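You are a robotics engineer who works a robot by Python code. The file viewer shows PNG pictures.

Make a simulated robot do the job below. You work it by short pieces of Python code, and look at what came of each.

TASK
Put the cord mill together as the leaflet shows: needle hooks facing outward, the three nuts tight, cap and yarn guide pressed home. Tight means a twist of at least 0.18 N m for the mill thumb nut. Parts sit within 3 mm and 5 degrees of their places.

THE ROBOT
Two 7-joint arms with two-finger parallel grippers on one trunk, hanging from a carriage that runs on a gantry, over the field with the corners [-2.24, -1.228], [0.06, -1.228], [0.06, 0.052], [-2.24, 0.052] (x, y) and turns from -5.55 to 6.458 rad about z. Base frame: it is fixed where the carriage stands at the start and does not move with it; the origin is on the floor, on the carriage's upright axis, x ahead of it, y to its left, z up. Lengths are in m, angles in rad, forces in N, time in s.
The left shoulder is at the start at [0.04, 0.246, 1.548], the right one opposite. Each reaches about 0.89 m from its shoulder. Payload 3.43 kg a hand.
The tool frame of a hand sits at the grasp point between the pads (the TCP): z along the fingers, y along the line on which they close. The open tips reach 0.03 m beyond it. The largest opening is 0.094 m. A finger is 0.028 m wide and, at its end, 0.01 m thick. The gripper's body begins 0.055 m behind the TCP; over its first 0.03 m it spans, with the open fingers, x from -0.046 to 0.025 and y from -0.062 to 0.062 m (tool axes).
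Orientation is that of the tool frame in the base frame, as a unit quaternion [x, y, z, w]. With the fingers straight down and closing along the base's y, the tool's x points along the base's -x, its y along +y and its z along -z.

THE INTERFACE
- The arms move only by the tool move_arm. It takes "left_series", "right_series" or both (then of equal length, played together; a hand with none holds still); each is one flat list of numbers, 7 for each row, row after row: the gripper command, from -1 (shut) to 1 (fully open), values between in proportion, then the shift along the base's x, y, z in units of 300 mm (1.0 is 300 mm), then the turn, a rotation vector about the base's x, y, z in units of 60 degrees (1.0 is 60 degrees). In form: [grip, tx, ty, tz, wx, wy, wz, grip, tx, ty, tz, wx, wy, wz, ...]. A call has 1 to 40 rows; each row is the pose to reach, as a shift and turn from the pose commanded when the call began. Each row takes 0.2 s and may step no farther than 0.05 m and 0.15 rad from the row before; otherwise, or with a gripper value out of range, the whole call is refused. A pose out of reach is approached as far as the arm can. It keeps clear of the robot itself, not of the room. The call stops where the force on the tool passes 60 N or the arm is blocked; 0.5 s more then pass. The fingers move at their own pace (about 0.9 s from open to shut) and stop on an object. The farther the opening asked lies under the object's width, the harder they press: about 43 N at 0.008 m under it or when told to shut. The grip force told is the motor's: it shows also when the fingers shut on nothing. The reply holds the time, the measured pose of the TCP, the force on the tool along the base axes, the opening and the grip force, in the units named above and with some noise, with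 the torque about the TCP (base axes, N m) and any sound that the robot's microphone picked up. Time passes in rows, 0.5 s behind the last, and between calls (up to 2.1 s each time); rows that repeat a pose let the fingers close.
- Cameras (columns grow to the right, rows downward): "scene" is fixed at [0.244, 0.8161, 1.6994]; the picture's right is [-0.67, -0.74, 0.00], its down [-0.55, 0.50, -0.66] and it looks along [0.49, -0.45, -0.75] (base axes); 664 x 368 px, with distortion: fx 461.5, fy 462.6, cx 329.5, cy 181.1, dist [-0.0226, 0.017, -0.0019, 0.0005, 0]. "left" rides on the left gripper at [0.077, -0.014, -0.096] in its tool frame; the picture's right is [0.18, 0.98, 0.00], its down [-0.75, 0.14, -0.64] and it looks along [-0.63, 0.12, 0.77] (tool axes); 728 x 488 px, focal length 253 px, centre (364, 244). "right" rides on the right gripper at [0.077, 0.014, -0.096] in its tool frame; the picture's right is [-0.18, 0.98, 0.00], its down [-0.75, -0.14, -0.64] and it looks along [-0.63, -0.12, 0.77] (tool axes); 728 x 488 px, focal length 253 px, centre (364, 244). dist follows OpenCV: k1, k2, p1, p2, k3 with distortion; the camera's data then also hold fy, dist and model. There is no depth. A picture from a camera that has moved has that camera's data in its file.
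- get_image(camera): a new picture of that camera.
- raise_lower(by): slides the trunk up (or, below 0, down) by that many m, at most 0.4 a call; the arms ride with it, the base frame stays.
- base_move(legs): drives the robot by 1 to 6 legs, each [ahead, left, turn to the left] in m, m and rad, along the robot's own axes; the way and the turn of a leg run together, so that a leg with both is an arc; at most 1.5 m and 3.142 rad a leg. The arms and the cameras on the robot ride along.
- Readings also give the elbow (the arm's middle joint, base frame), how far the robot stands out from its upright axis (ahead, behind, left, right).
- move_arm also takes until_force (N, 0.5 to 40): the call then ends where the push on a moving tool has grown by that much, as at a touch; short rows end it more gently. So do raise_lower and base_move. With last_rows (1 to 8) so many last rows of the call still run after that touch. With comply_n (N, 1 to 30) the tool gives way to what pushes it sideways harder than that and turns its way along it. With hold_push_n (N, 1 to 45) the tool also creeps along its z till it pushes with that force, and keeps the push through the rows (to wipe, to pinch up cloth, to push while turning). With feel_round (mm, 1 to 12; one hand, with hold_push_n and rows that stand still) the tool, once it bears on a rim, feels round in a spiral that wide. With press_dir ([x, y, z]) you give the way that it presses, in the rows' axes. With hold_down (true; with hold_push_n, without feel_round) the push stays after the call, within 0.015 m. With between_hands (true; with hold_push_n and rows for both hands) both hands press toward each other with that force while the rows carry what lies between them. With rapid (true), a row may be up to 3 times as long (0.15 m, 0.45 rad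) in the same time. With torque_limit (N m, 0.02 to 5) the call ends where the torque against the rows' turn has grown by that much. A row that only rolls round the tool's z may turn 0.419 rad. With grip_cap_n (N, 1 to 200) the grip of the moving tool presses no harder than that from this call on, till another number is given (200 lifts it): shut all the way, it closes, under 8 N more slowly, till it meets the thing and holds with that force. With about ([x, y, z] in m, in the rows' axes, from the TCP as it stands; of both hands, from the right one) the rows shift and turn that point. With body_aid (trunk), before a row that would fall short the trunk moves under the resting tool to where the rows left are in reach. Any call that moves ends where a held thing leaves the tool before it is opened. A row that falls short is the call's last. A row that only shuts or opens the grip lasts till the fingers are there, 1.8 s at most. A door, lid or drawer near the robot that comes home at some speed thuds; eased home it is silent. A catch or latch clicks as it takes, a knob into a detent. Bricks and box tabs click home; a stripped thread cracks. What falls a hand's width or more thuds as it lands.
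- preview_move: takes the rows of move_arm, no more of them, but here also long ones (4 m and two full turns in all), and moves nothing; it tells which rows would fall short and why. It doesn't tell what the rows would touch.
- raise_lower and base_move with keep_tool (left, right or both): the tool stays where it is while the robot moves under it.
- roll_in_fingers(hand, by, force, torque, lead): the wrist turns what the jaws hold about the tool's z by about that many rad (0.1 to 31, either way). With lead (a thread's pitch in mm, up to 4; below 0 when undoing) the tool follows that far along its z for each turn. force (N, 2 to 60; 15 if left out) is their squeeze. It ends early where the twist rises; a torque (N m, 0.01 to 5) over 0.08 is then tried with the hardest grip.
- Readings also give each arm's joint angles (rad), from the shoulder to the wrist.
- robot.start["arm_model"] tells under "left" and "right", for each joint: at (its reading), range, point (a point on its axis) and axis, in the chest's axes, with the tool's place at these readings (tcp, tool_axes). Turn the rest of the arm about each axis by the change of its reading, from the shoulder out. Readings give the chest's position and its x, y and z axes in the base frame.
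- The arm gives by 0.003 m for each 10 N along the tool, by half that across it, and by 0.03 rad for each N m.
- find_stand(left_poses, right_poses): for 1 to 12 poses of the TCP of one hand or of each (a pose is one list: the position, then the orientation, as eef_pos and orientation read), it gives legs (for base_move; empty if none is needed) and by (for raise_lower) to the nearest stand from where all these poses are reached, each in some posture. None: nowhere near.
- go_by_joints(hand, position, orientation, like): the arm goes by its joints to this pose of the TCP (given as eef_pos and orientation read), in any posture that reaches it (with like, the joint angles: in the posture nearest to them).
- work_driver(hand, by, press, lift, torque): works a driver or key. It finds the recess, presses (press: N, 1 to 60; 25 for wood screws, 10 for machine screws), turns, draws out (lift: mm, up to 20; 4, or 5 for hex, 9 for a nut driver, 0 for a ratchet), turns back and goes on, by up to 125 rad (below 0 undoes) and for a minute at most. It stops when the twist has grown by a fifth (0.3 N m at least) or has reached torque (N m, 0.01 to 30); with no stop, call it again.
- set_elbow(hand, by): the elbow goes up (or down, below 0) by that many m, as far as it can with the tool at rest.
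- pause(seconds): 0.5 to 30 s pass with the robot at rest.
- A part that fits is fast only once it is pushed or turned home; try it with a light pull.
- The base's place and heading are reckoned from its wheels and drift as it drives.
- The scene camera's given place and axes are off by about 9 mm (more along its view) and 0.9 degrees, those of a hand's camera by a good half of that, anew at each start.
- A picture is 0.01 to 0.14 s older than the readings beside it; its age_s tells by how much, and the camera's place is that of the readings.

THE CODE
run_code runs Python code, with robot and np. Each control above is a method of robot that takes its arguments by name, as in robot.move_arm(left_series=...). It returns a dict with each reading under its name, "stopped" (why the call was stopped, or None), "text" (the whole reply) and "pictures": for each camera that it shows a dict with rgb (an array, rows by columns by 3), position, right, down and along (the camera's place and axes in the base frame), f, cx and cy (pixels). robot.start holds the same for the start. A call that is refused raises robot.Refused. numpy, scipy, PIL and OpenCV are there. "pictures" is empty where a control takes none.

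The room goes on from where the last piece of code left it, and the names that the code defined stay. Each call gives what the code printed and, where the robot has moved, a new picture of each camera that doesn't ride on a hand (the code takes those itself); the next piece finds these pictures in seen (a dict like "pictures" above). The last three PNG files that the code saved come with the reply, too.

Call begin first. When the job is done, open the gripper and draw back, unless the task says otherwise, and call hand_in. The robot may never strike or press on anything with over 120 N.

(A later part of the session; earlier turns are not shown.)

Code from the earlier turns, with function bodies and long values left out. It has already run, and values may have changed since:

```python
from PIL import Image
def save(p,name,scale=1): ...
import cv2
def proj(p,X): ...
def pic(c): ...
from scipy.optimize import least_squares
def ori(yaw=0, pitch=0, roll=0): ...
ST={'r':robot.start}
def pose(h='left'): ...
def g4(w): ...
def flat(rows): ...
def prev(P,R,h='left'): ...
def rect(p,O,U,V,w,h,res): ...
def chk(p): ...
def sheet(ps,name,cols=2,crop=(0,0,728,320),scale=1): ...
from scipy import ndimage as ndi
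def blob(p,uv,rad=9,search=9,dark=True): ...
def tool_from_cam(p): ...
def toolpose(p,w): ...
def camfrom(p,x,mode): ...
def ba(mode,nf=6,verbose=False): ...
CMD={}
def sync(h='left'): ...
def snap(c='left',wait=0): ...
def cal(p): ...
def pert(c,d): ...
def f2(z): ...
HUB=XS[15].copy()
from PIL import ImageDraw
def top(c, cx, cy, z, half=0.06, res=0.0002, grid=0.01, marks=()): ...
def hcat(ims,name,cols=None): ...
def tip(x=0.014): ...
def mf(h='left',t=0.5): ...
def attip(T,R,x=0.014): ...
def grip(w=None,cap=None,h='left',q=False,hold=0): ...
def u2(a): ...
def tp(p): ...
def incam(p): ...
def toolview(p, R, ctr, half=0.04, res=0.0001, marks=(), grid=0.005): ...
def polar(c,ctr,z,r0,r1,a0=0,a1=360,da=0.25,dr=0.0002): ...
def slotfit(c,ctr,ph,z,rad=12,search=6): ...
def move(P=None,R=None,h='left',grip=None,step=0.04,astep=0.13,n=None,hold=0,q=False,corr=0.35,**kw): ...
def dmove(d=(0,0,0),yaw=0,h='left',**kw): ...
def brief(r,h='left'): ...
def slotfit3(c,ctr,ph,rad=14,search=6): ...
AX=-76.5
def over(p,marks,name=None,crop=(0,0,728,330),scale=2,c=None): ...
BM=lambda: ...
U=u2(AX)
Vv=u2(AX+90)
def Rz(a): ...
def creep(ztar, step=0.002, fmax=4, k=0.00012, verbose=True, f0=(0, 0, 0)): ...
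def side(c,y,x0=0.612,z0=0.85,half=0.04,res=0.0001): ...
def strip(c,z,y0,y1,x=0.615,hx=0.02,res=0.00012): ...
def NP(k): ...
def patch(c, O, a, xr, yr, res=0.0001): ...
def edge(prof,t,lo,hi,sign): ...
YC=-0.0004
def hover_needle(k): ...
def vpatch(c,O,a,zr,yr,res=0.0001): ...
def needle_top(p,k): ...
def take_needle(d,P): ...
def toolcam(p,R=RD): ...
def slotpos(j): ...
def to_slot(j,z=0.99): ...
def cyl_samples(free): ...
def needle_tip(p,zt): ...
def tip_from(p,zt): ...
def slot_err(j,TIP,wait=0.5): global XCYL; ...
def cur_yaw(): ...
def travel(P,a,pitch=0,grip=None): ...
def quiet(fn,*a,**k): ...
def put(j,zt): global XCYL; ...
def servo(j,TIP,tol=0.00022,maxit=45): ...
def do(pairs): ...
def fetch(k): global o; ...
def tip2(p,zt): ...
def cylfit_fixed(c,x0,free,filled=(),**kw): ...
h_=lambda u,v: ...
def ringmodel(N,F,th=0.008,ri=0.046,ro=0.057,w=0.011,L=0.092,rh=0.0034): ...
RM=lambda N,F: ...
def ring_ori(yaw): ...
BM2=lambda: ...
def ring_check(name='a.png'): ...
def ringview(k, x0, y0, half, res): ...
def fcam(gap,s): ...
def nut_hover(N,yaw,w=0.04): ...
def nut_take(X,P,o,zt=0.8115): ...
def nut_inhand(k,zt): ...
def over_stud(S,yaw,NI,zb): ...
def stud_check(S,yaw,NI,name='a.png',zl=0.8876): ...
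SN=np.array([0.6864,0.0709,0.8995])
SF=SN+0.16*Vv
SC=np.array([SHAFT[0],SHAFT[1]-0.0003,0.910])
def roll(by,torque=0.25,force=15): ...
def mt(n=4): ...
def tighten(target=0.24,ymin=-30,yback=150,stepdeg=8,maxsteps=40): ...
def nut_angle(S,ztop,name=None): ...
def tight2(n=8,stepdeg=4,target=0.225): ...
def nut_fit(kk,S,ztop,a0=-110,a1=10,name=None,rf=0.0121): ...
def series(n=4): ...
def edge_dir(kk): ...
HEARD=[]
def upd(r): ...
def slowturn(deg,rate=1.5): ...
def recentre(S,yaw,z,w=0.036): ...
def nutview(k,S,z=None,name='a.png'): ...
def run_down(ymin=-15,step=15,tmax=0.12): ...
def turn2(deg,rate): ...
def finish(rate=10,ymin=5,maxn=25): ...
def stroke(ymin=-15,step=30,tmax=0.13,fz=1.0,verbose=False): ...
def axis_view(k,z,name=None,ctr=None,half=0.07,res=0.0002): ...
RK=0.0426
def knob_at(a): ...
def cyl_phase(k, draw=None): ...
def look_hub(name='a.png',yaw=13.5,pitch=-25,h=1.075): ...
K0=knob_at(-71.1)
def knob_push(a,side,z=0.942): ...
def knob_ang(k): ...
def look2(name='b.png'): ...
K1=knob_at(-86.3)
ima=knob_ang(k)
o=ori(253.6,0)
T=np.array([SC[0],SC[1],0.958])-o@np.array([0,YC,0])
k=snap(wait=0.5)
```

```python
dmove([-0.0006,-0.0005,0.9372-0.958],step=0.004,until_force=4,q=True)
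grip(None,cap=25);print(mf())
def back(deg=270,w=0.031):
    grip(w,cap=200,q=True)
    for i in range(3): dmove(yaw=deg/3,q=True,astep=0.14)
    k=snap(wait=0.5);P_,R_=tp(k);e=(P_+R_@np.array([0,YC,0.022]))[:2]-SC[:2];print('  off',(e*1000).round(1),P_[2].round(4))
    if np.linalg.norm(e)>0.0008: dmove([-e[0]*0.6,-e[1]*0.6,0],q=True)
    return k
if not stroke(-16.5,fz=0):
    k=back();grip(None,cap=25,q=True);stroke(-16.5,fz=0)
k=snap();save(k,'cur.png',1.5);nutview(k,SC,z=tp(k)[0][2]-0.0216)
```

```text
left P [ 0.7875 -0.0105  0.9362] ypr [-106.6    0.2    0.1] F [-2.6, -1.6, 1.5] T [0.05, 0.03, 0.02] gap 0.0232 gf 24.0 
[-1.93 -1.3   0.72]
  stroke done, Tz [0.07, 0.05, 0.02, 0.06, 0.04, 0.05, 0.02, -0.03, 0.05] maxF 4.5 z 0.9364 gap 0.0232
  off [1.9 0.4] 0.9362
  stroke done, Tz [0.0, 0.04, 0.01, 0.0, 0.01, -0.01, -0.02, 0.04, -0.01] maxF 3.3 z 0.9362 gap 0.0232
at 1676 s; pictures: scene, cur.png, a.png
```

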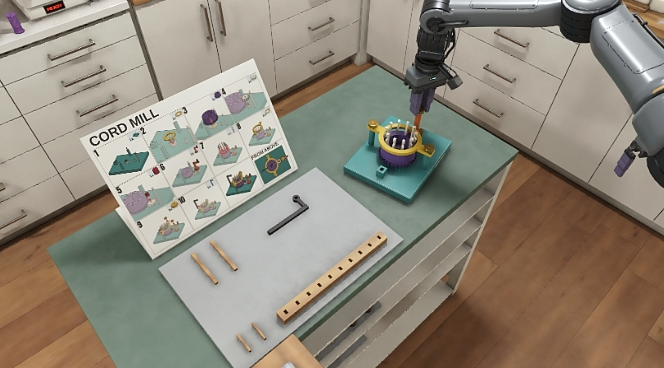

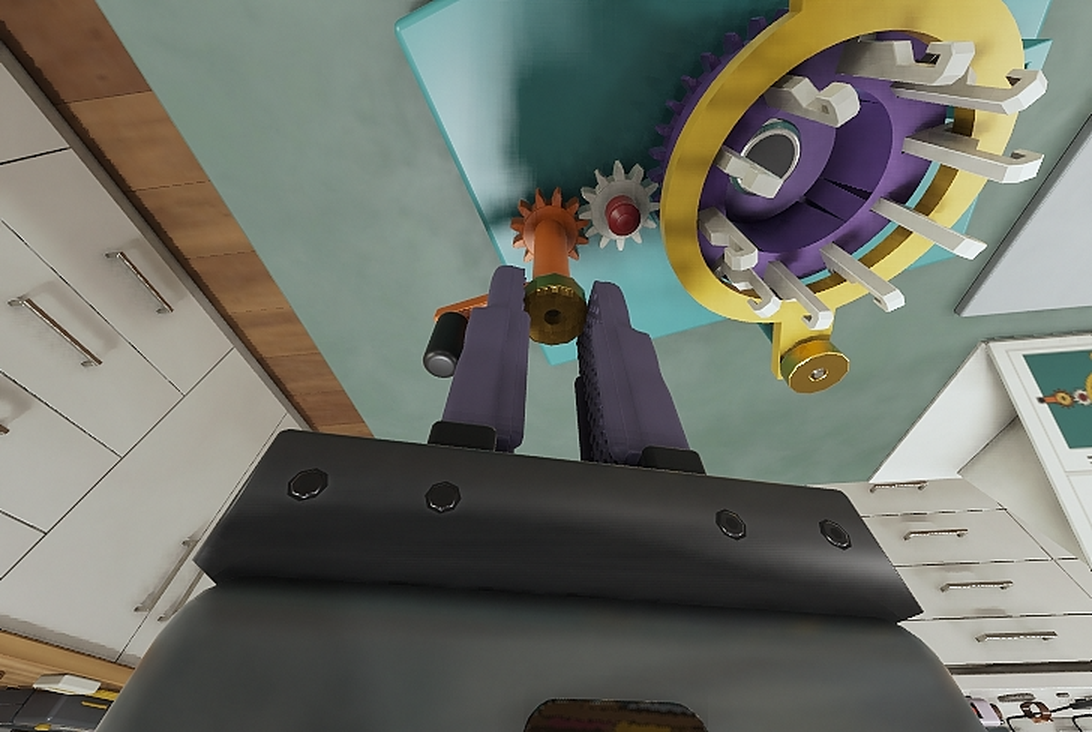

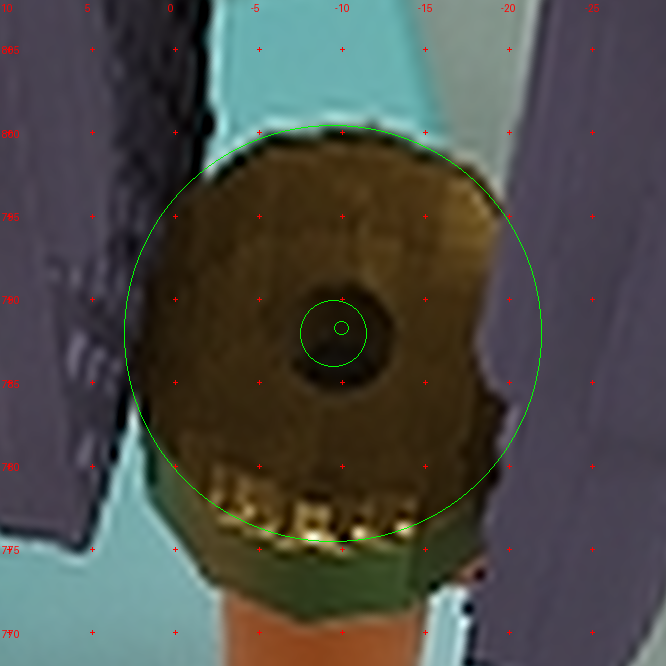

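```python
for i in range(3):
    k=back()
    if ST['r']['left_eef_pos'][2]>0.9358: dmove([0,0,-0.0006],q=True)
    grip(None,cap=25,q=True)
    if stroke(-16.5,step=15,fz=0,tmax=0.11): break
print(mt(4))
k=snap();save(k,'cur.png',1.5);nutview(k,SC,z=0.9125)
```

```text
off [0.2 1. ] 0.936
  stroke done, Tz [0.01, -0.02, 0.03, -0.06, 0.05, 0.05, -0.01, 0.07, -0.01, -0.01, 0.02, 0.06, 0.01, 0.02, 0.0, 0.0, -0.08, 0.0] maxF 5.4 z 0.9343 gap 0.0235
  off [0.8 0.2] 0.9354
  rise at yaw 208.56063078331772 [0.03, 0.1, 0.2]
(array([-0.0025,  0.0075,  0.18  ]), array([-0.09  ,  0.05  , -0.0025]))
at 1726 s; pictures: scene, cur.png, a.png
```

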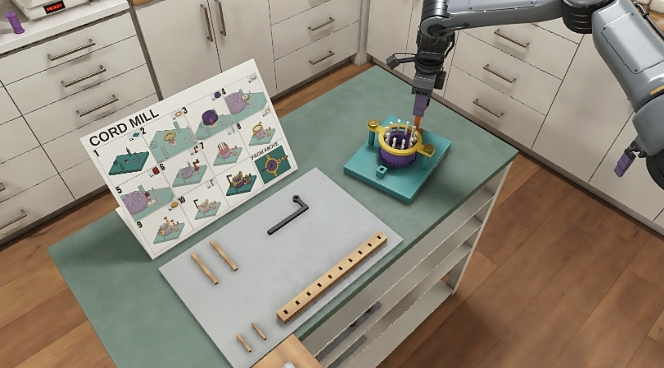

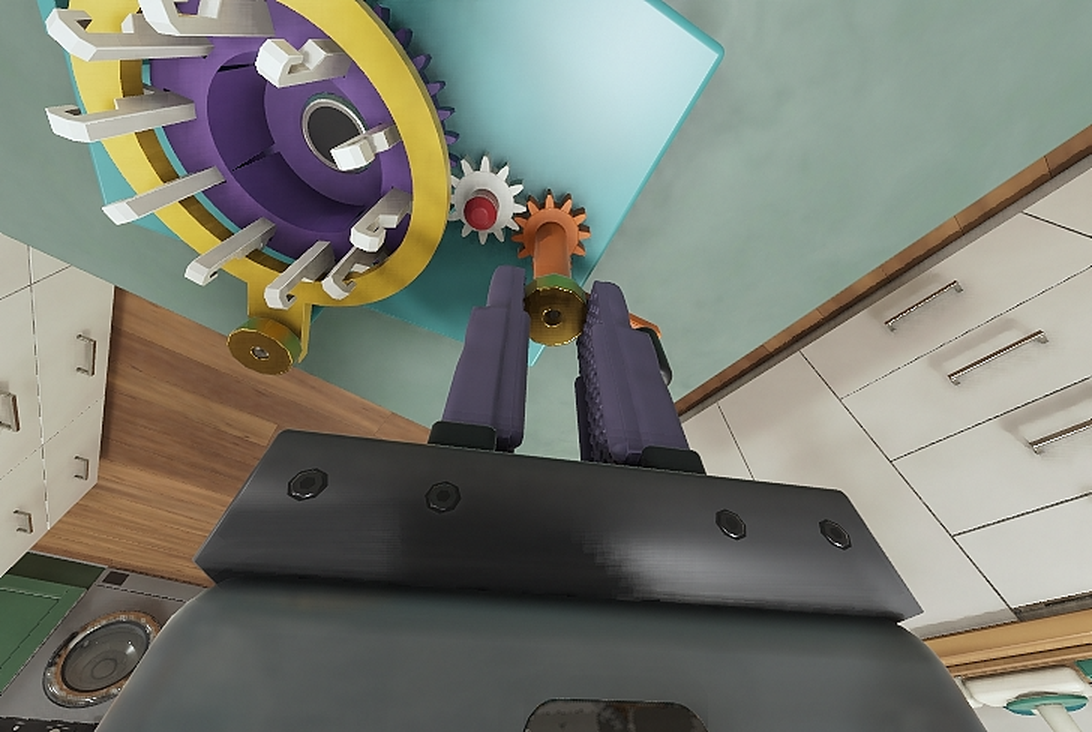

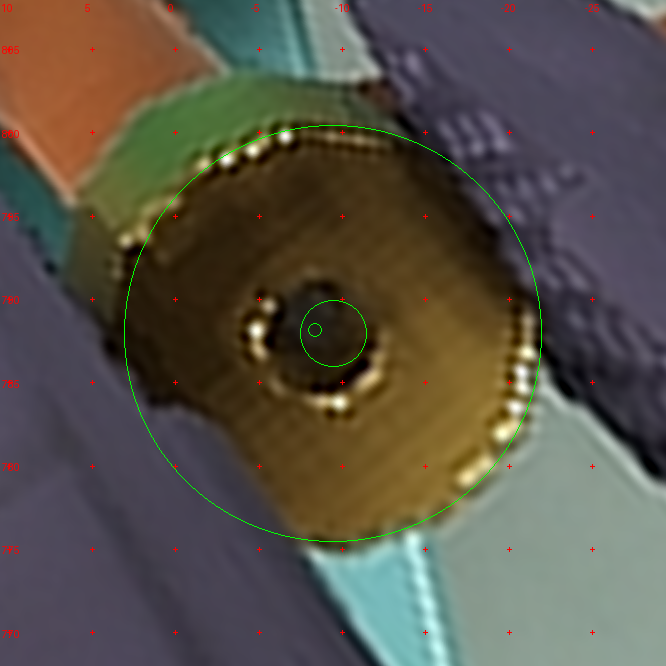

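```python
print(ST['r']['left_finger_gap'])
grip(0.032,cap=200,q=True);dmove(yaw=-45,q=True);dmove(yaw=-45,q=True)
k=snap(wait=0.5);y_=cur_yaw();nut_fit(k,SC,0.9125,y_-240,y_-100).save('a.png');P_,R_=tp(k);print(y_,P_+R_@np.array([0,YC,0.022]))
```

```text
0.0233
phase 21.75 ctr [ 0.7881 -0.0082] r 0.0122 s 0.79
118.56063078331772 [ 0.7878 -0.0083  0.9143]
at 1731 s; pictures: scene, a.png
```

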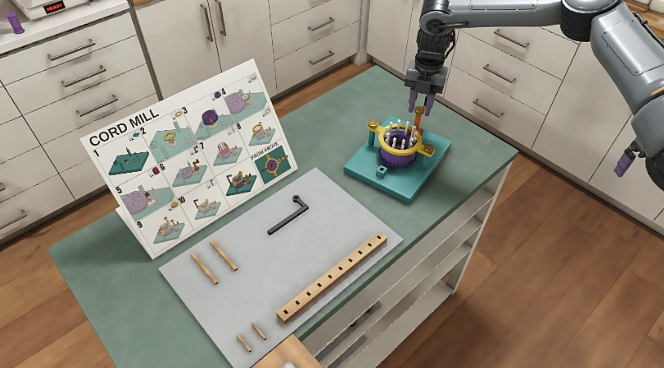

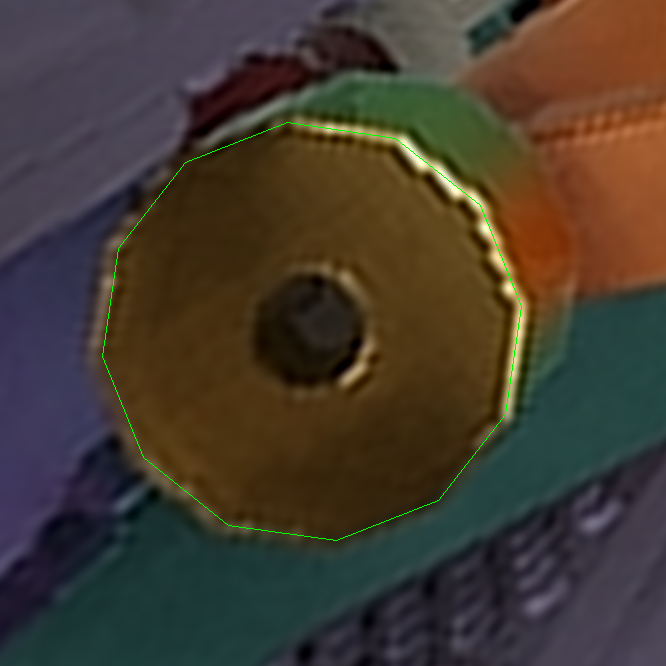

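```python
dmove(yaw=111.75-cur_yaw(),q=True);grip(None,cap=200);T_,F_=mt(4);print(T_,F_)
if np.linalg.norm(F_)>1.8: dmove(F_*np.array([0.00012,0.00012,0.0002]),q=True,n=1)
def load_test(n=10,d=0.5,target=0.25):
    for i in range(n):
        r=dmove(yaw=-d,n=2,q=True);s=series(7);m=np.mean([x[1] for x in s[2:]]);print('%.1f'%cur_yaw(),r['left_wrist_torque'][2],'settled %.3f'%m,ST['r']['left_finger_gap'],ST['r']['left_mean force'])
        if m>target or HEARD: return True
    return False
print(load_test())
k=snap();y_=cur_yaw();nut_fit(k,SC,0.9125,y_-240,y_-125).save('a.png')
```

```text
left P [ 0.7879 -0.0079  0.9359] ypr [111.6   0.1  -0.1] F [1.8, 0.5, -0.5] T [0.02, -0.05, 0.01] gap 0.0239 gf 43.0 
[ 0.01   -0.0375  0.02  ] [1.455  0.49   0.1325]
111.2 0.2 settled 0.218 0.0239 [-0.12, -0.14, 2.34]
110.8 0.23 settled 0.208 0.0239 [-0.46, 0.59, 2.92]
110.2 0.23 settled 0.226 0.0239 [-2.44, 1.12, 1.57]
109.7 0.25 settled 0.234 0.0239 [0.08, -0.06, 0.38]
109.2 0.27 settled 0.252 0.0239 [-0.88, -0.24, 2.51]
True
phase 19.50 ctr [ 0.7884 -0.0093] r 0.0121 s 0.81
at 1754 s; pictures: scene, a.png
```

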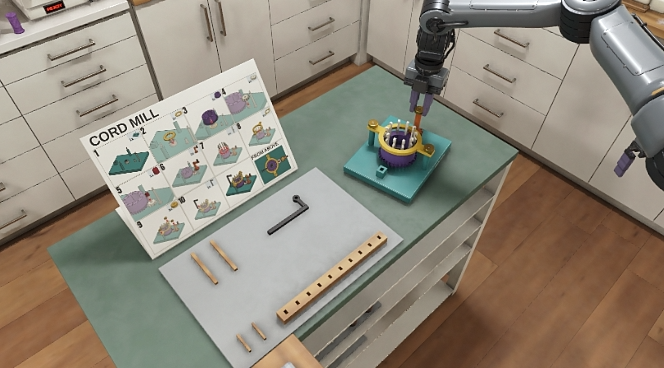

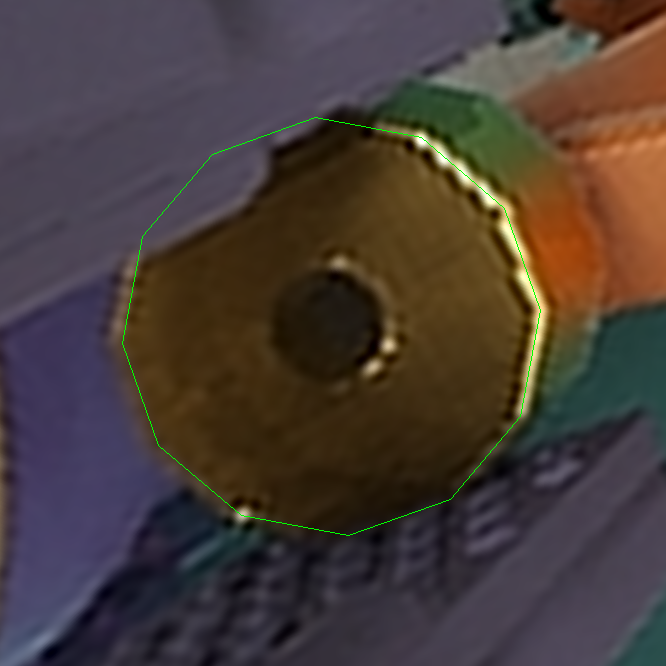

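```python
dmove(yaw=0.3,n=1,q=True);grip(0.032,cap=200,q=True)
k8=snap(wait=0.5);nut_fit(k8,SC,0.9125,y_-240,y_-100)
def edge_line(kk,A0,B0,z=0.824,n=40,rng=0.008):
    c=cal(kk);A0=np.array([*A0[:2],z]);B0=np.array([*B0[:2],z]);d=(B0-A0)/np.linalg.norm(B0-A0);nn=np.array([d[1],-d[0],0])
    ss=np.linspace(0,np.linalg.norm(B0-A0),n);ts=np.arange(-rng,rng,0.0001)
    X=A0+ss[:,None,None]*d+ts[None,:,None]*nn;uv=proj(c,X).astype(np.float32)
    I=cv2.remap(c['rgb'].astype(np.float32),uv[...,0],uv[...,1],cv2.INTER_CUBIC);G=np.abs(ndi.gaussian_filter1d(I[...,2]-I[...,0],3,order=1,axis=1,mode='nearest'))
    t=ts[G.argmax(1)];ok=(uv[:,len(ts)//2,1]>3)&(uv[:,len(ts)//2,0]>3)&(uv[:,len(ts)//2,0]<724)
    s=least_squares(lambda x:(x[0]+x[1]*(ss-ss.mean())-t)[ok]*1000,[np.median(t),0],loss='cauchy',f_scale=0.2)
    return 'dir %.2f off %.1f n %d res %.2f'%(np.degrees(np.arctan2(d[1],d[0])-np.arctan(s.x[1])),s.x[0]*1000,ok.sum(),np.median(np.abs(s.fun)))
dmove([0,0,0.055],step=0.01,q=True)
move([0.775,0.06,1.0],ori(103.5,0),q=True);k9=snap(wait=0.5);save(k9,'cur.png',1.5)
im=top(cal(k9),0.775,0.05,0.824,half=0.14,res=0.0004,grid=0.02);d=ImageDraw.Draw(im)
f=lambda q:((0.05+0.14-q[1])/0.0004,(0.775+0.14-q[0])/0.0004)
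E0=np.array([0.6791,0.03,0.824]);d.line([f(E0-0.2*U),f(E0+0.2*U)],fill=(0,255,0));im.save('a.png')
print(edge_line(k9,E0-0.0*U,E0+0.06*U),edge_dir(k9))
axis_view(k9,0.8995,'b.png',ctr=HUB,half=0.11,res=0.0003)
```

```text
phase 18.50 ctr [ 0.7885 -0.01  ] r 0.0121 s 0.89
dir -76.68 off -0.5 n 40 res 0.14 (np.float64(-13.34), np.float64(0.6797), 35)
at 1759 s; pictures: scene, cur.png, a.png, b.png
```

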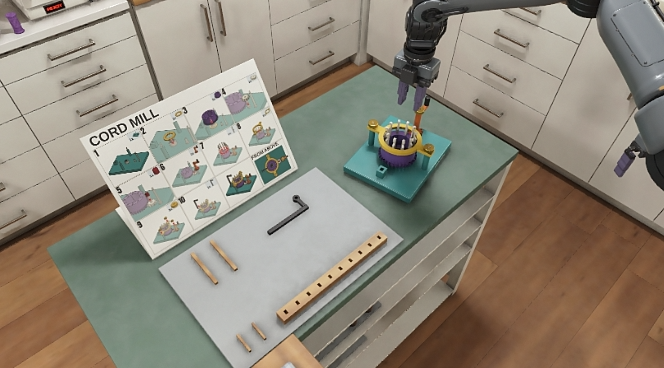

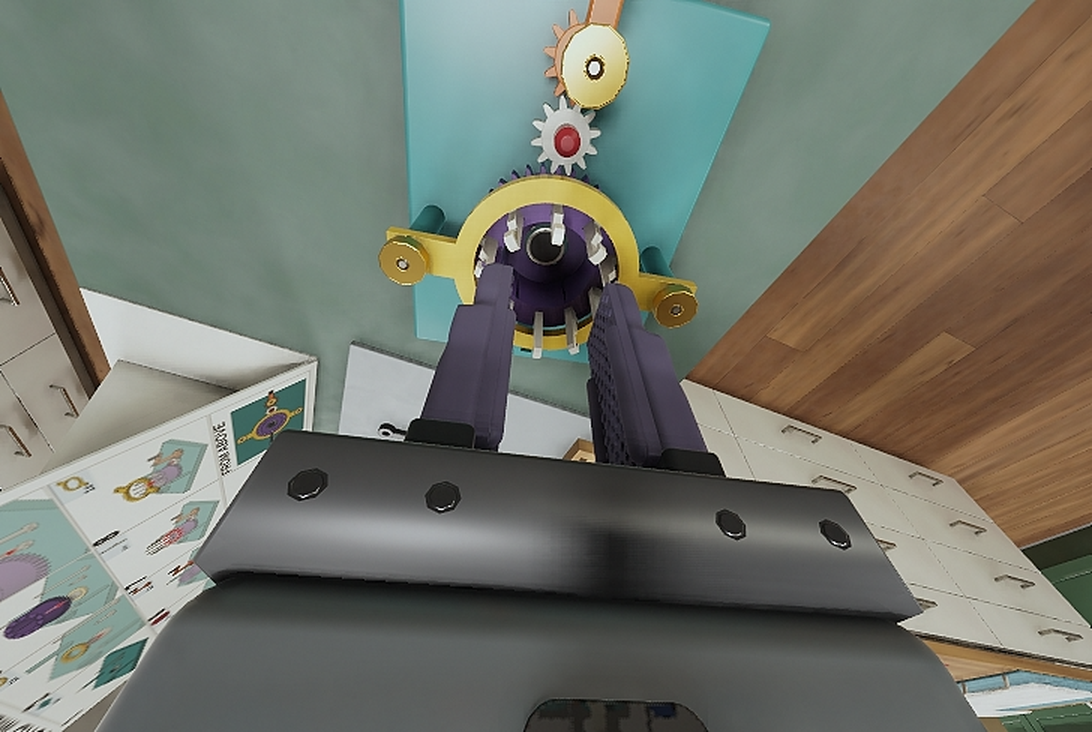

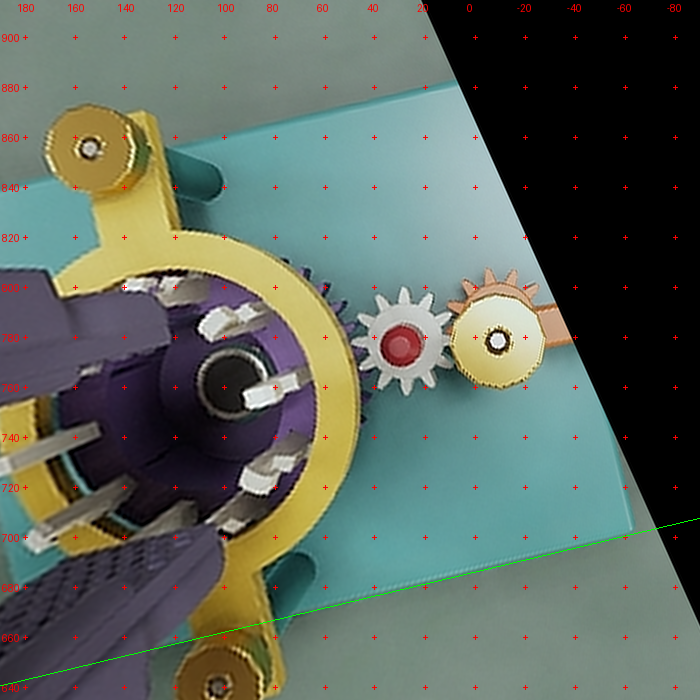

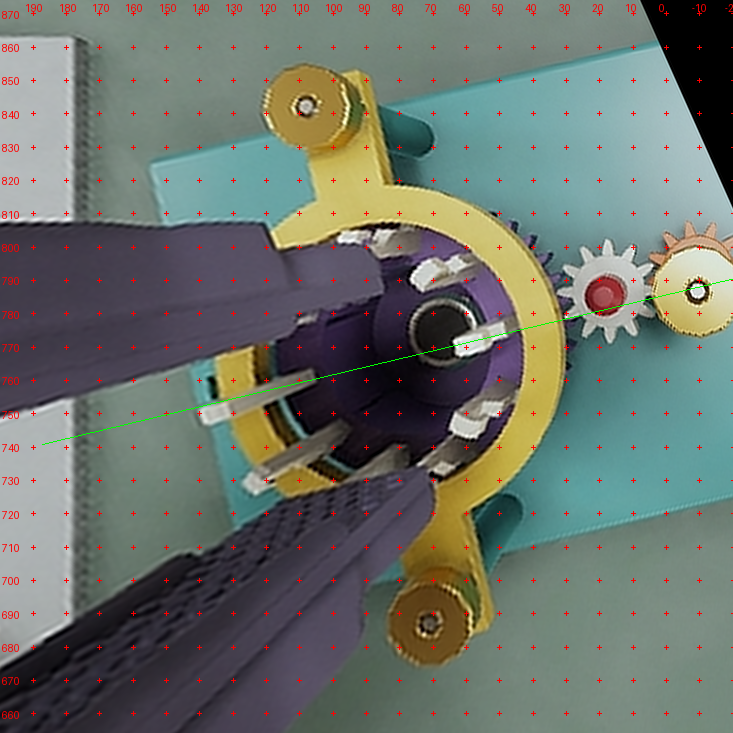

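```python
def to_nut(S,yaw,z,ztop):
    P0=CMD['left'][0]
    if P0[2]<0.975: move([P0[0],P0[1],0.99],None,q=True,step=0.01)
    travel([S[0],S[1],0.99],yaw,grip=g4(0.036))
    o=ori(yaw,0);T=np.array([S[0],S[1],z+0.022])-o@np.array([0,YC,0]);move(T,o,q=True,step=0.012)
    r=dmove([0,0,-0.022],step=0.004,until_force=4,q=True)
    k=snap(wait=0.5);P_,R_=tp(k);e=(P_+R_@np.array([0,YC,0.022]))[:2]-S[:2];print('off',(e*1000).round(1),P_[2].round(4))
    nut_fit(k,S,ztop,yaw-235,yaw-110).save('a.png');return k,e
k,e=to_nut(SF,105,0.9212,0.8995)
```

```text
off [ 1.5 -0.1] 0.9207
phase 17.50 ctr [0.8422 0.1083] r 0.0122 s 0.38
at 1763 s; pictures: scene, a.png
```

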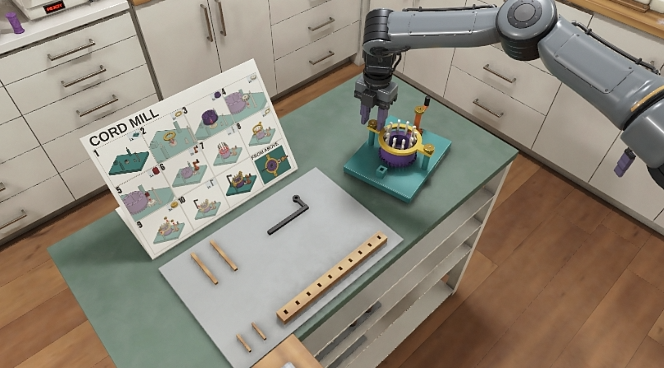

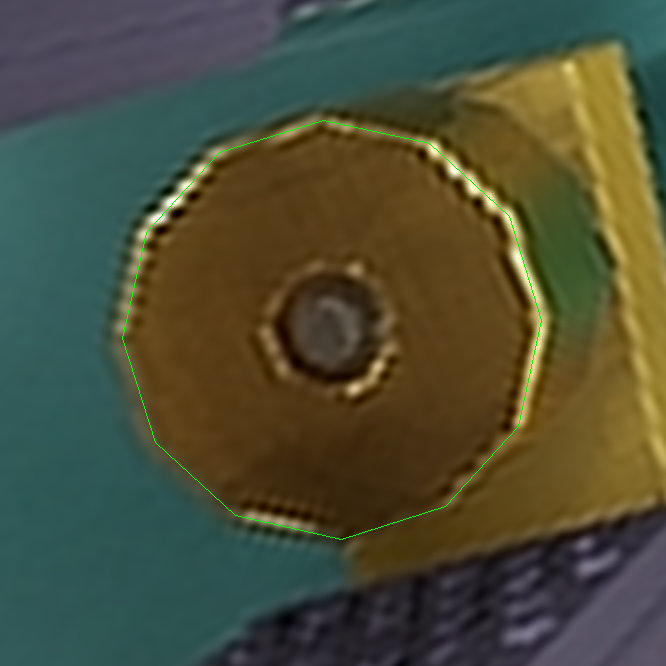

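```python
dmove([-0.0009,0,0],yaw=2.5,q=True);grip(None,cap=200);T_,F_=mt(4);print(T_,F_)
if np.linalg.norm(F_)>1.8: dmove(F_*np.array([0.00012,0.00012,0.0002]),q=True,n=1)
for i in range(8):
    r=dmove(yaw=0.2,n=1,q=True);s=series(7);m=np.mean([x[1] for x in s[2:]]);print('%.1f'%cur_yaw(),r['left_wrist_torque'][2],s[0][1],'settled %.3f'%m,ST['r']['left_finger_gap'],ST['r']['left_mean force'])
    if m<-0.22 or HEARD: break
k=snap();y_=cur_yaw();nut_fit(k,SF,0.8995,y_-240,y_-125).save('a.png')
```

```text
left P [0.8419 0.108  0.922 ] ypr [107.4   0.1   0.2] F [0.2, -0.1, 0.8] T [0.05, -0.1, 0.03] gap 0.0248 gf 42.7 
[-0.005  -0.0075  0.01  ] [-0.04    0.1575  0.46  ]
107.8 -0.3 -0.11 settled -0.038 0.0248 [-0.32, 0.2, 0.24]
108.0 0.0 -0.03 settled -0.026 0.0248 [0.18, -0.25, 0.39]
108.2 0.03 -0.03 settled 0.010 0.0248 [-0.19, -0.04, 0.3]
108.4 -0.25 -0.08 settled -0.036 0.0248 [-0.16, -0.03, 0.22]
108.6 -0.05 -0.03 settled -0.008 0.0248 [0.01, -0.21, 0.34]
108.8 -0.16 -0.06 settled -0.026 0.0248 [-0.43, -0.16, 0.08]
109.0 0.0 -0.01 settled -0.016 0.0248 [0.25, -0.18, 0.34]
109.2 -0.04 0.01 settled -0.010 0.0248 [0.01, -0.05, 0.21]
phase 19.25 ctr [0.8423 0.1084] r 0.0121 s 0.57
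at 1798 s; pictures: scene, a.png
```

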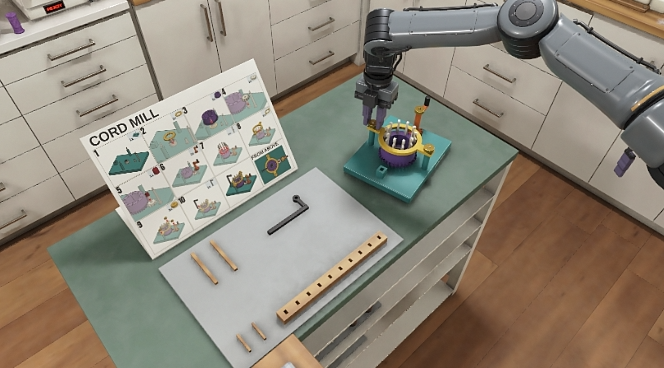

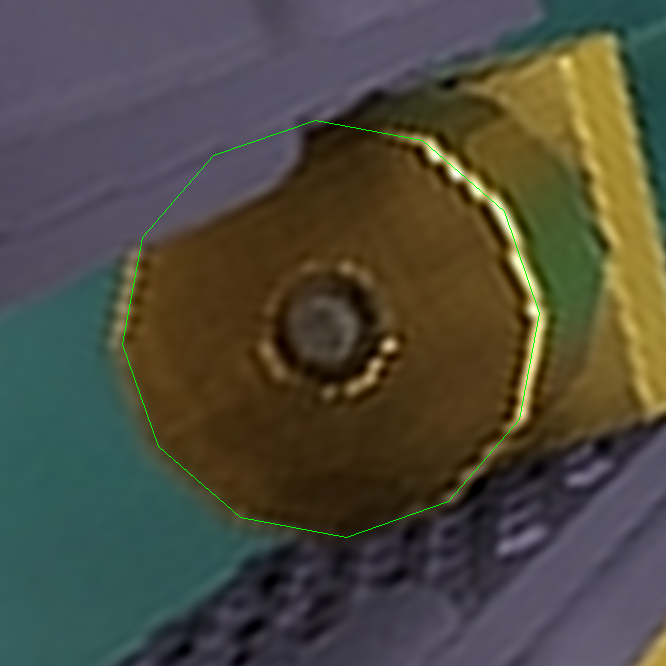

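```python
grip(0.036,cap=200,q=True);dmove([0,0,0.07],step=0.01,q=True);sync()
travel([0.66,0.065,0.99],13.5,grip=1.0)
o=ori(13.5,50);T=np.array([SN[0],SN[1],0.877])-0.012*Vv-0.0166*np.array([-Vv[1],Vv[0],0])*0
print('cam',T+o@np.array([0.0744,-0.0166,-0.093]),'tip',T+o@[0,0,0.03])
print(prev(T+np.array([0,0,0.08])-0.03*Vv,o));print(prev(T,o))
```

```text
cam [0.5628 0.0242 0.8798] tip [0.6971 0.0735 0.8577]
left hand would fall short: row 7 (row 7: joint 2, 3 at its end (1 is at the shoulder); short by 0.004 m and 0.087 rad; another posture of the arm reaches the last pose; with body_aid the robot looks for a place from which the rows are in reach)
None
every row is in reach
None
at 1803 s; pictures: scene
```

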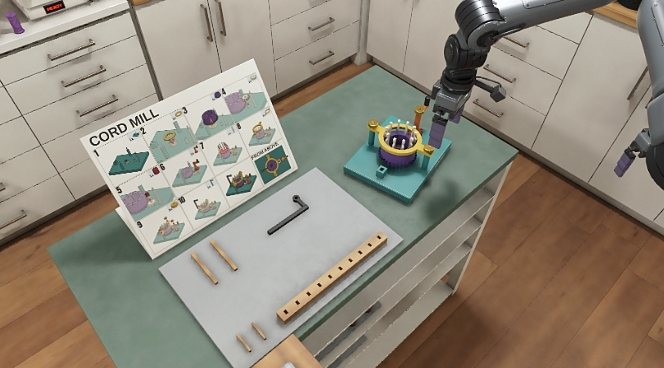

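```python
T=np.array([SN[0],SN[1],0.877])-0.018*Vv
r=move(T,o,step=0.01,astep=0.07,until_force=5);print(r['left_joint angles'])
ks=snap(wait=0.5);save(ks,'cur.png',1.5);print(cal(ks)['position'])
def side(k,S,right,z0=0.862,z1=0.907,half=0.025,res=0.00006):
    c=cal(k);right=np.array(right,float);O=np.array([S[0],S[1],z1])-half*right
    im=Image.fromarray(rect(c,O,right,[0,0,-1],2*half,z1-z0,res));d=ImageDraw.Draw(im)
    for z in np.arange(np.ceil(z0*500)/500,z1,0.002):
        v=(z1-z)/res;d.text((2,v-5),'%.0f'%(z*1000),fill=(255,0,0));d.line([(25,v),(35,v)],fill=(255,0,0))
        for t in (-0.015,0,0.015): u=(t+half)/res;d.line([(u-3,v),(u+3,v)],fill=(255,0,0))
    return im
side(ks,SN,U).save('a.png')
```

```text
left P [0.6701 0.0667 0.881 ] ypr [13.6 47.6 -0.1] F [-0.2, -0.5, -0.1] T [-0.03, 0.0, 0.01] gap 0.0939 gf 0.1 
    left hand out of reach, approached as far as the arm can: row 13 (row 13: joint 2, 3 at its end (1 is at the shoulder); short by 0.005 m and 0.035 rad)
[1.827, -0.41, 2.559, 2.192, -0.126, -0.679, -1.878]
[0.5588 0.0223 0.8888]
at 1809 s; pictures: scene, cur.png, a.png
```

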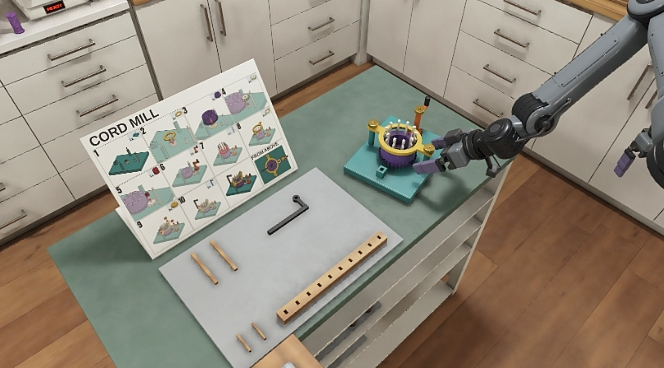

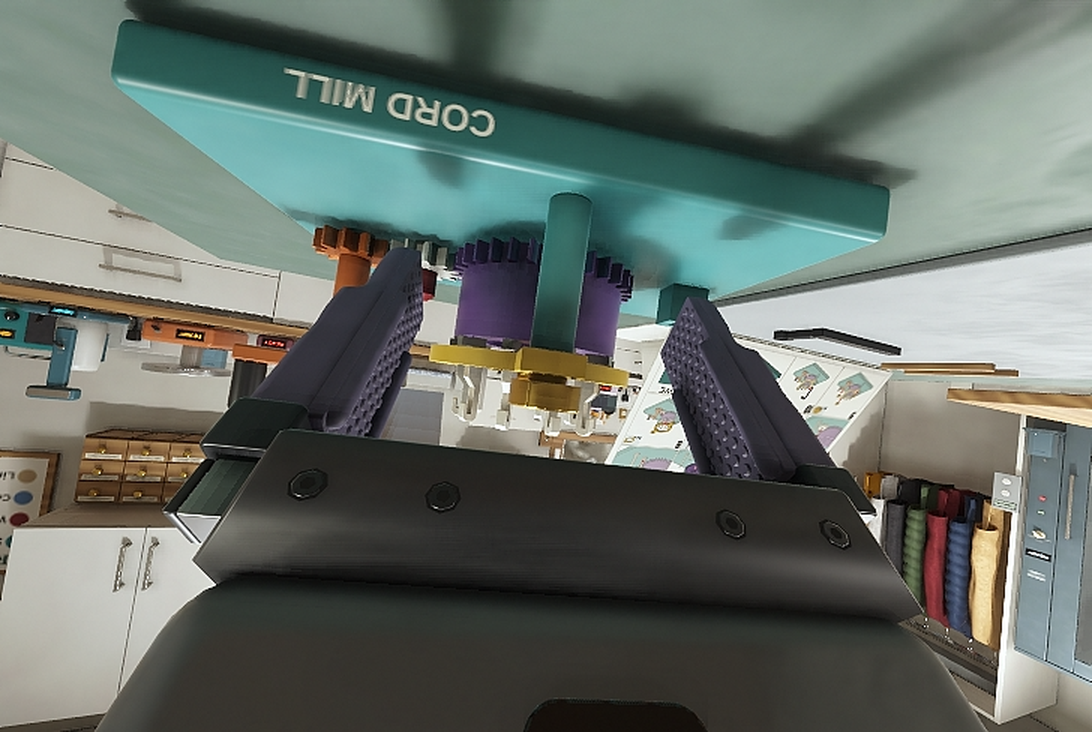

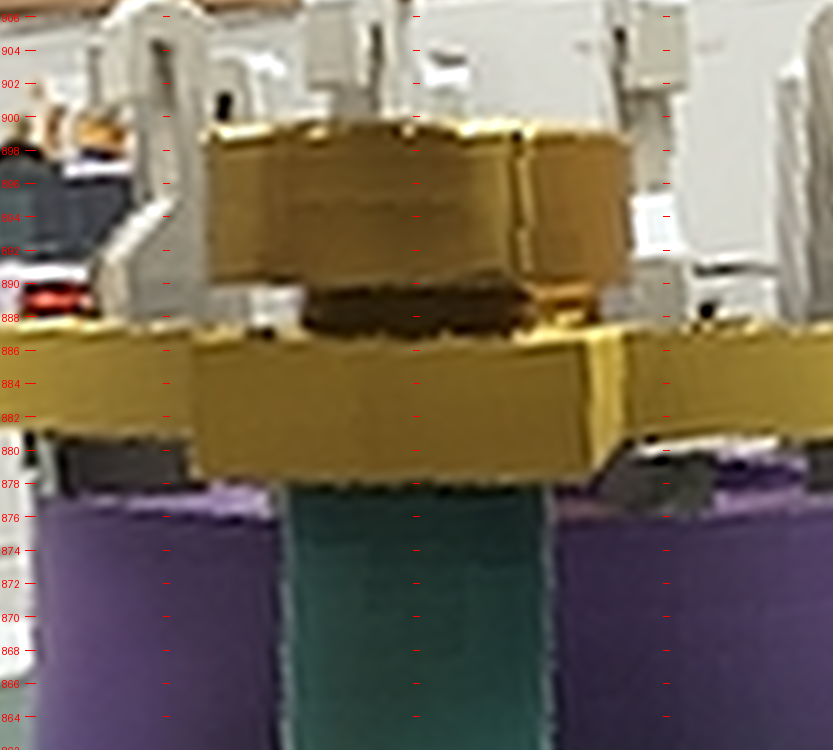

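```python
r=dmove([0,0,-0.011],step=0.003,until_force=4)
ks2=snap(wait=0.5);save(ks2,'cur.png',1.5);print(cal(ks2)['position'])
side(ks2,SN,U).save('a.png')
side(ks2,HUB,U,z0=0.82,z1=0.925,half=0.075,res=0.00014).save('b.png')
```

```text
left P [0.6695 0.0669 0.8703] ypr [13.6 47.6 -0.1] F [0.1, -0.4, -0.1] T [0.0, 0.03, 0.03] gap 0.0939 gf 0.1 
[0.5578 0.0231 0.878 ]
at 1810 s; pictures: scene, cur.png, a.png, b.png
```

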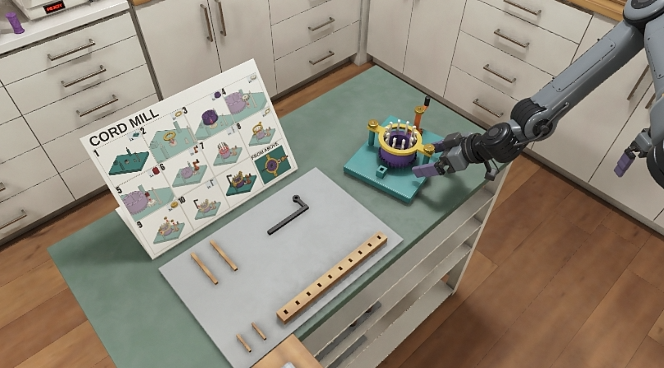

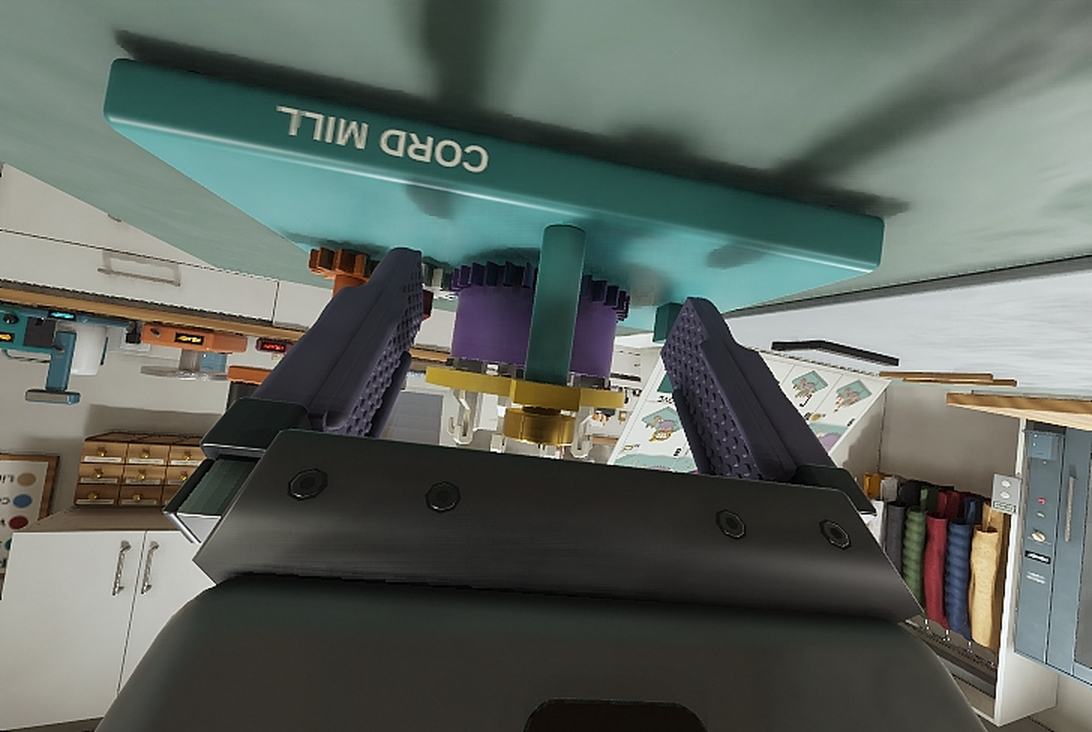

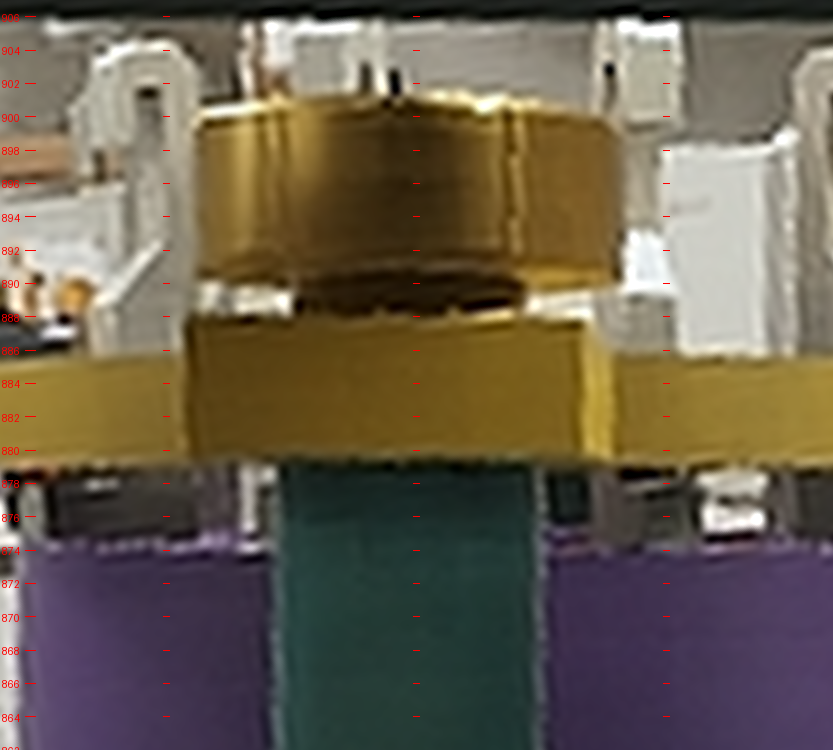

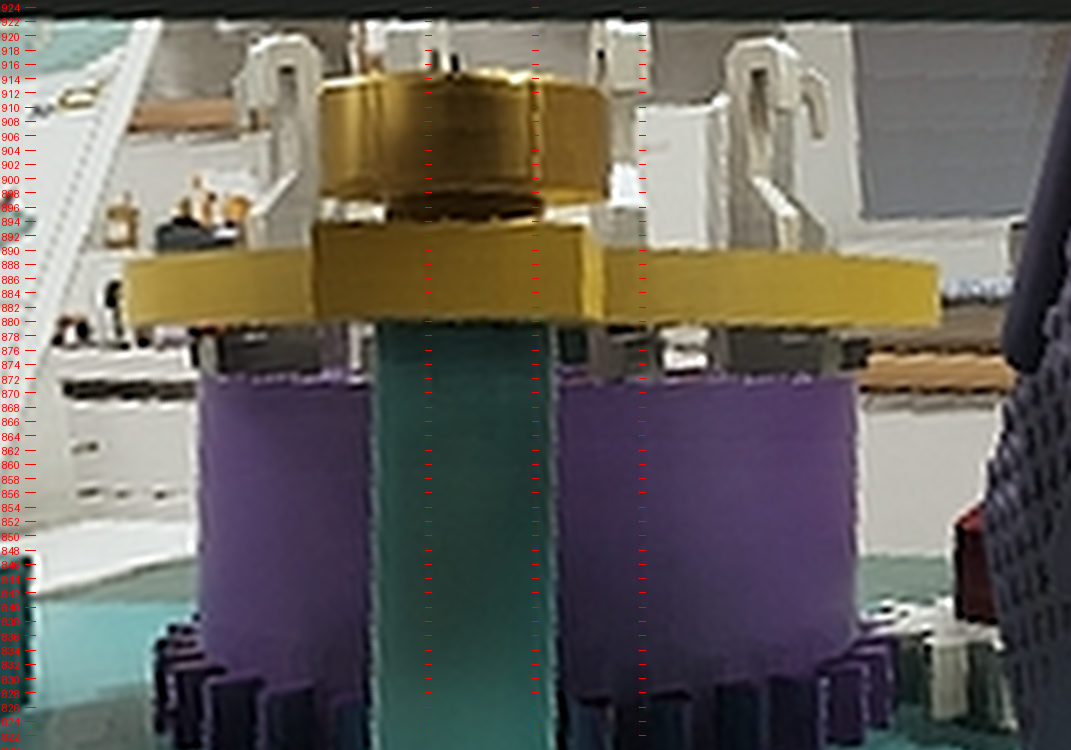

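```python
dmove([0,0,0.011],q=True)
move([0.66,0.065,0.99],ori(13.5,0),step=0.015,astep=0.09,q=True);print(ST['r']['left_joint angles'])
k,e=to_nut(SC,108.5,0.9352,0.9125)
```

```text
[2.248, -0.108, 2.241, 1.969, 0.798, 0.415, -2.525]
off [-0.6  0.3] 0.9349
phase 19.25 ctr [ 0.7881 -0.0092] r 0.0122 s 0.66
at 1820 s; pictures: scene, a.png
```

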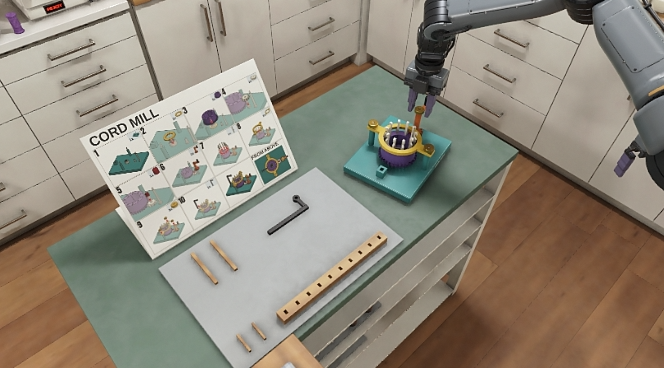

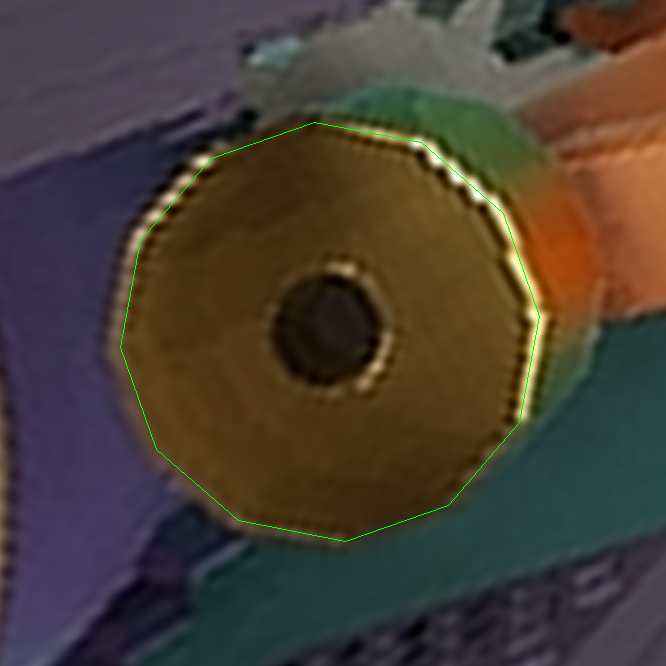

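```python
dmove([0.0003,0,0],yaw=0.7,q=True);grip(None,cap=200);T_,F_=mt(4);print(T_,F_)
if np.linalg.norm(F_)>1.8: dmove(F_*np.array([0.00012,0.00012,0.0002]),q=True,n=1)
def probe(n,d,stop):
    out=[]
    for i in range(n):
        r=dmove(yaw=d,n=1,q=True);s=series(7);m=np.mean([x[1] for x in s[2:]]);out.append(m)
        print('%.1f'%cur_yaw(),r['left_wrist_torque'][2],s[0][1],'settled %.3f'%m,ST['r']['left_finger_gap'],ST['r']['left_mean force'])
        if abs(m)>stop or HEARD: break
    return out
probe(7,0.3,0.3);print('forward')
probe(12,-0.4,0.26)
k=snap();y_=cur_yaw();nut_fit(k,SC,0.9125,y_-240,y_-125).save('a.png')
```

```text
left P [ 0.7881 -0.0095  0.9346] ypr [109.1   0.   -0.3] F [1.2, 1.0, 0.3] T [0.01, -0.01, 0.05] gap 0.0239 gf 42.8 
[ 0.0325 -0.0275  0.0475] [ 1.93   0.855 -0.225]
109.5 0.06 0.03 settled 0.172 0.0238 [2.47, 1.28, -0.15]
109.8 0.0 0.05 settled 0.050 0.0238 [0.33, 0.02, 0.16]
110.1 0.05 0.08 settled 0.070 0.0238 [0.31, -0.14, 0.15]
110.4 0.04 0.07 settled 0.072 0.0237 [0.54, -0.24, 0.37]
110.7 0.08 0.09 settled 0.092 0.0237 [0.38, -0.19, 0.2]
111.0 0.07 0.12 settled 0.112 0.0235 [1.47, 0.35, -3.11]
111.3 0.11 0.11 settled 0.126 0.0235 [1.79, -0.18, -3.16]
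forward
110.9 0.24 0.2 settled 0.252 0.0235 [-1.27, 1.6, -0.26]
110.5 0.28 0.25 settled 0.246 0.0235 [2.18, 1.68, -1.57]
110.1 0.24 0.23 settled 0.246 0.0235 [2.55, 1.83, -0.72]
109.7 0.27 0.21 settled 0.226 0.0235 [1.01, 0.09, -0.13]
109.3 0.25 0.24 settled 0.250 0.0235 [2.89, 1.64, -0.74]
108.9 0.23 0.26 settled 0.256 0.0235 [2.71, 0.42, -0.62]
108.5 0.25 0.26 settled 0.250 0.0235 [2.03, -0.29, -3.57]
108.1 0.26 0.21 settled 0.232 0.0235 [2.2, 0.27, -3.23]
107.7 0.27 0.25 settled 0.236 0.0235 [1.26, 0.22, -0.6]
107.3 0.22 0.3 settled 0.252 0.0235 [3.21, 1.21, -0.87]
106.9 0.24 0.25 settled 0.224 0.0235 [1.3, 0.39, -0.06]
106.5 0.22 0.22 settled 0.244 0.0235 [-1.38, 2.12, -0.12]
phase 12.75 ctr [ 0.7883 -0.0094] r 0.0121 s 0.70
at 1898 s; pictures: scene, a.png
```

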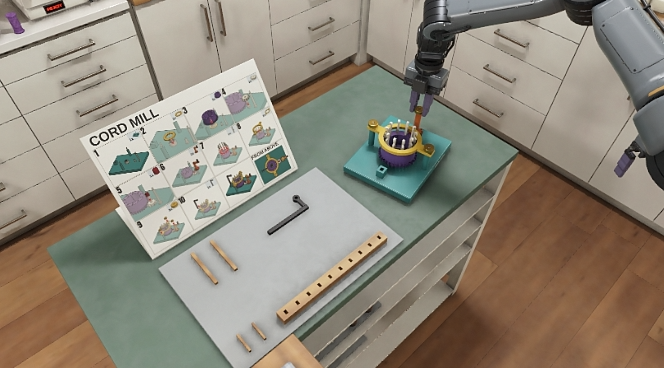

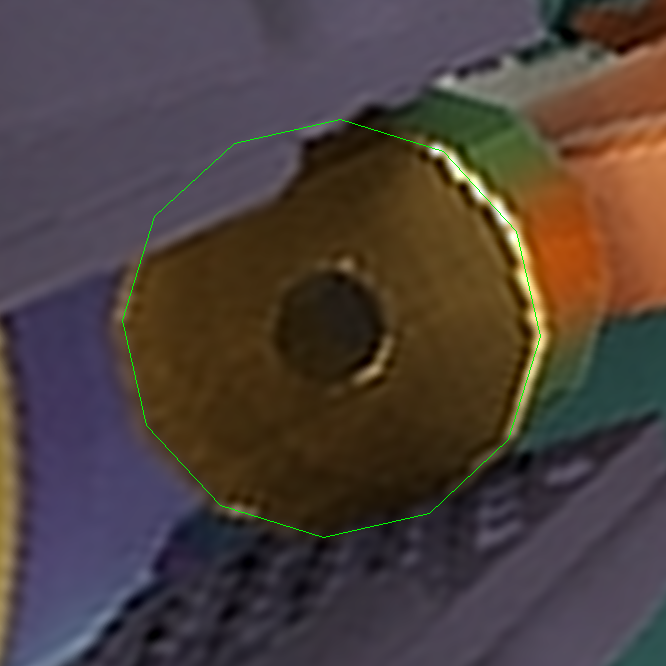

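```python
brief(ST['r']);print(ST['r']['left_joint angles']);R_=tp(k)[1];print(np.degrees(np.arctan2(-R_[1,0],-R_[0,0])))
grip(0.032,cap=200)
k=snap(wait=0.5);R_=tp(k)[1];print(np.degrees(np.arctan2(-R_[1,0],-R_[0,0])));nut_fit(k,SC,0.9125,y_-240,y_-110).save('a.png');save(k,'cur.png',1.5)
```

```text
left P [ 0.7882 -0.0094  0.9335] ypr [106.7   0.2  -0. ] F [-1.6, 1.9, 0.0] T [0.01, -0.01, 0.25] gap 0.0235 gf 42.7 
[1.901, 0.021, 2.255, 1.278, 0.983, 0.508, -0.44]
106.76587981454969
left P [ 0.7884 -0.0098  0.9335] ypr [106.4   0.2  -0.1] F [0.1, -0.1, 0.1] T [0.01, 0.02, 0.0] gap 0.0324 gf 0.0 
106.45555625403645
phase 14.00 ctr [ 0.7886 -0.0097] r 0.0122 s 0.81
at 1900 s; pictures: scene, a.png, cur.png
```

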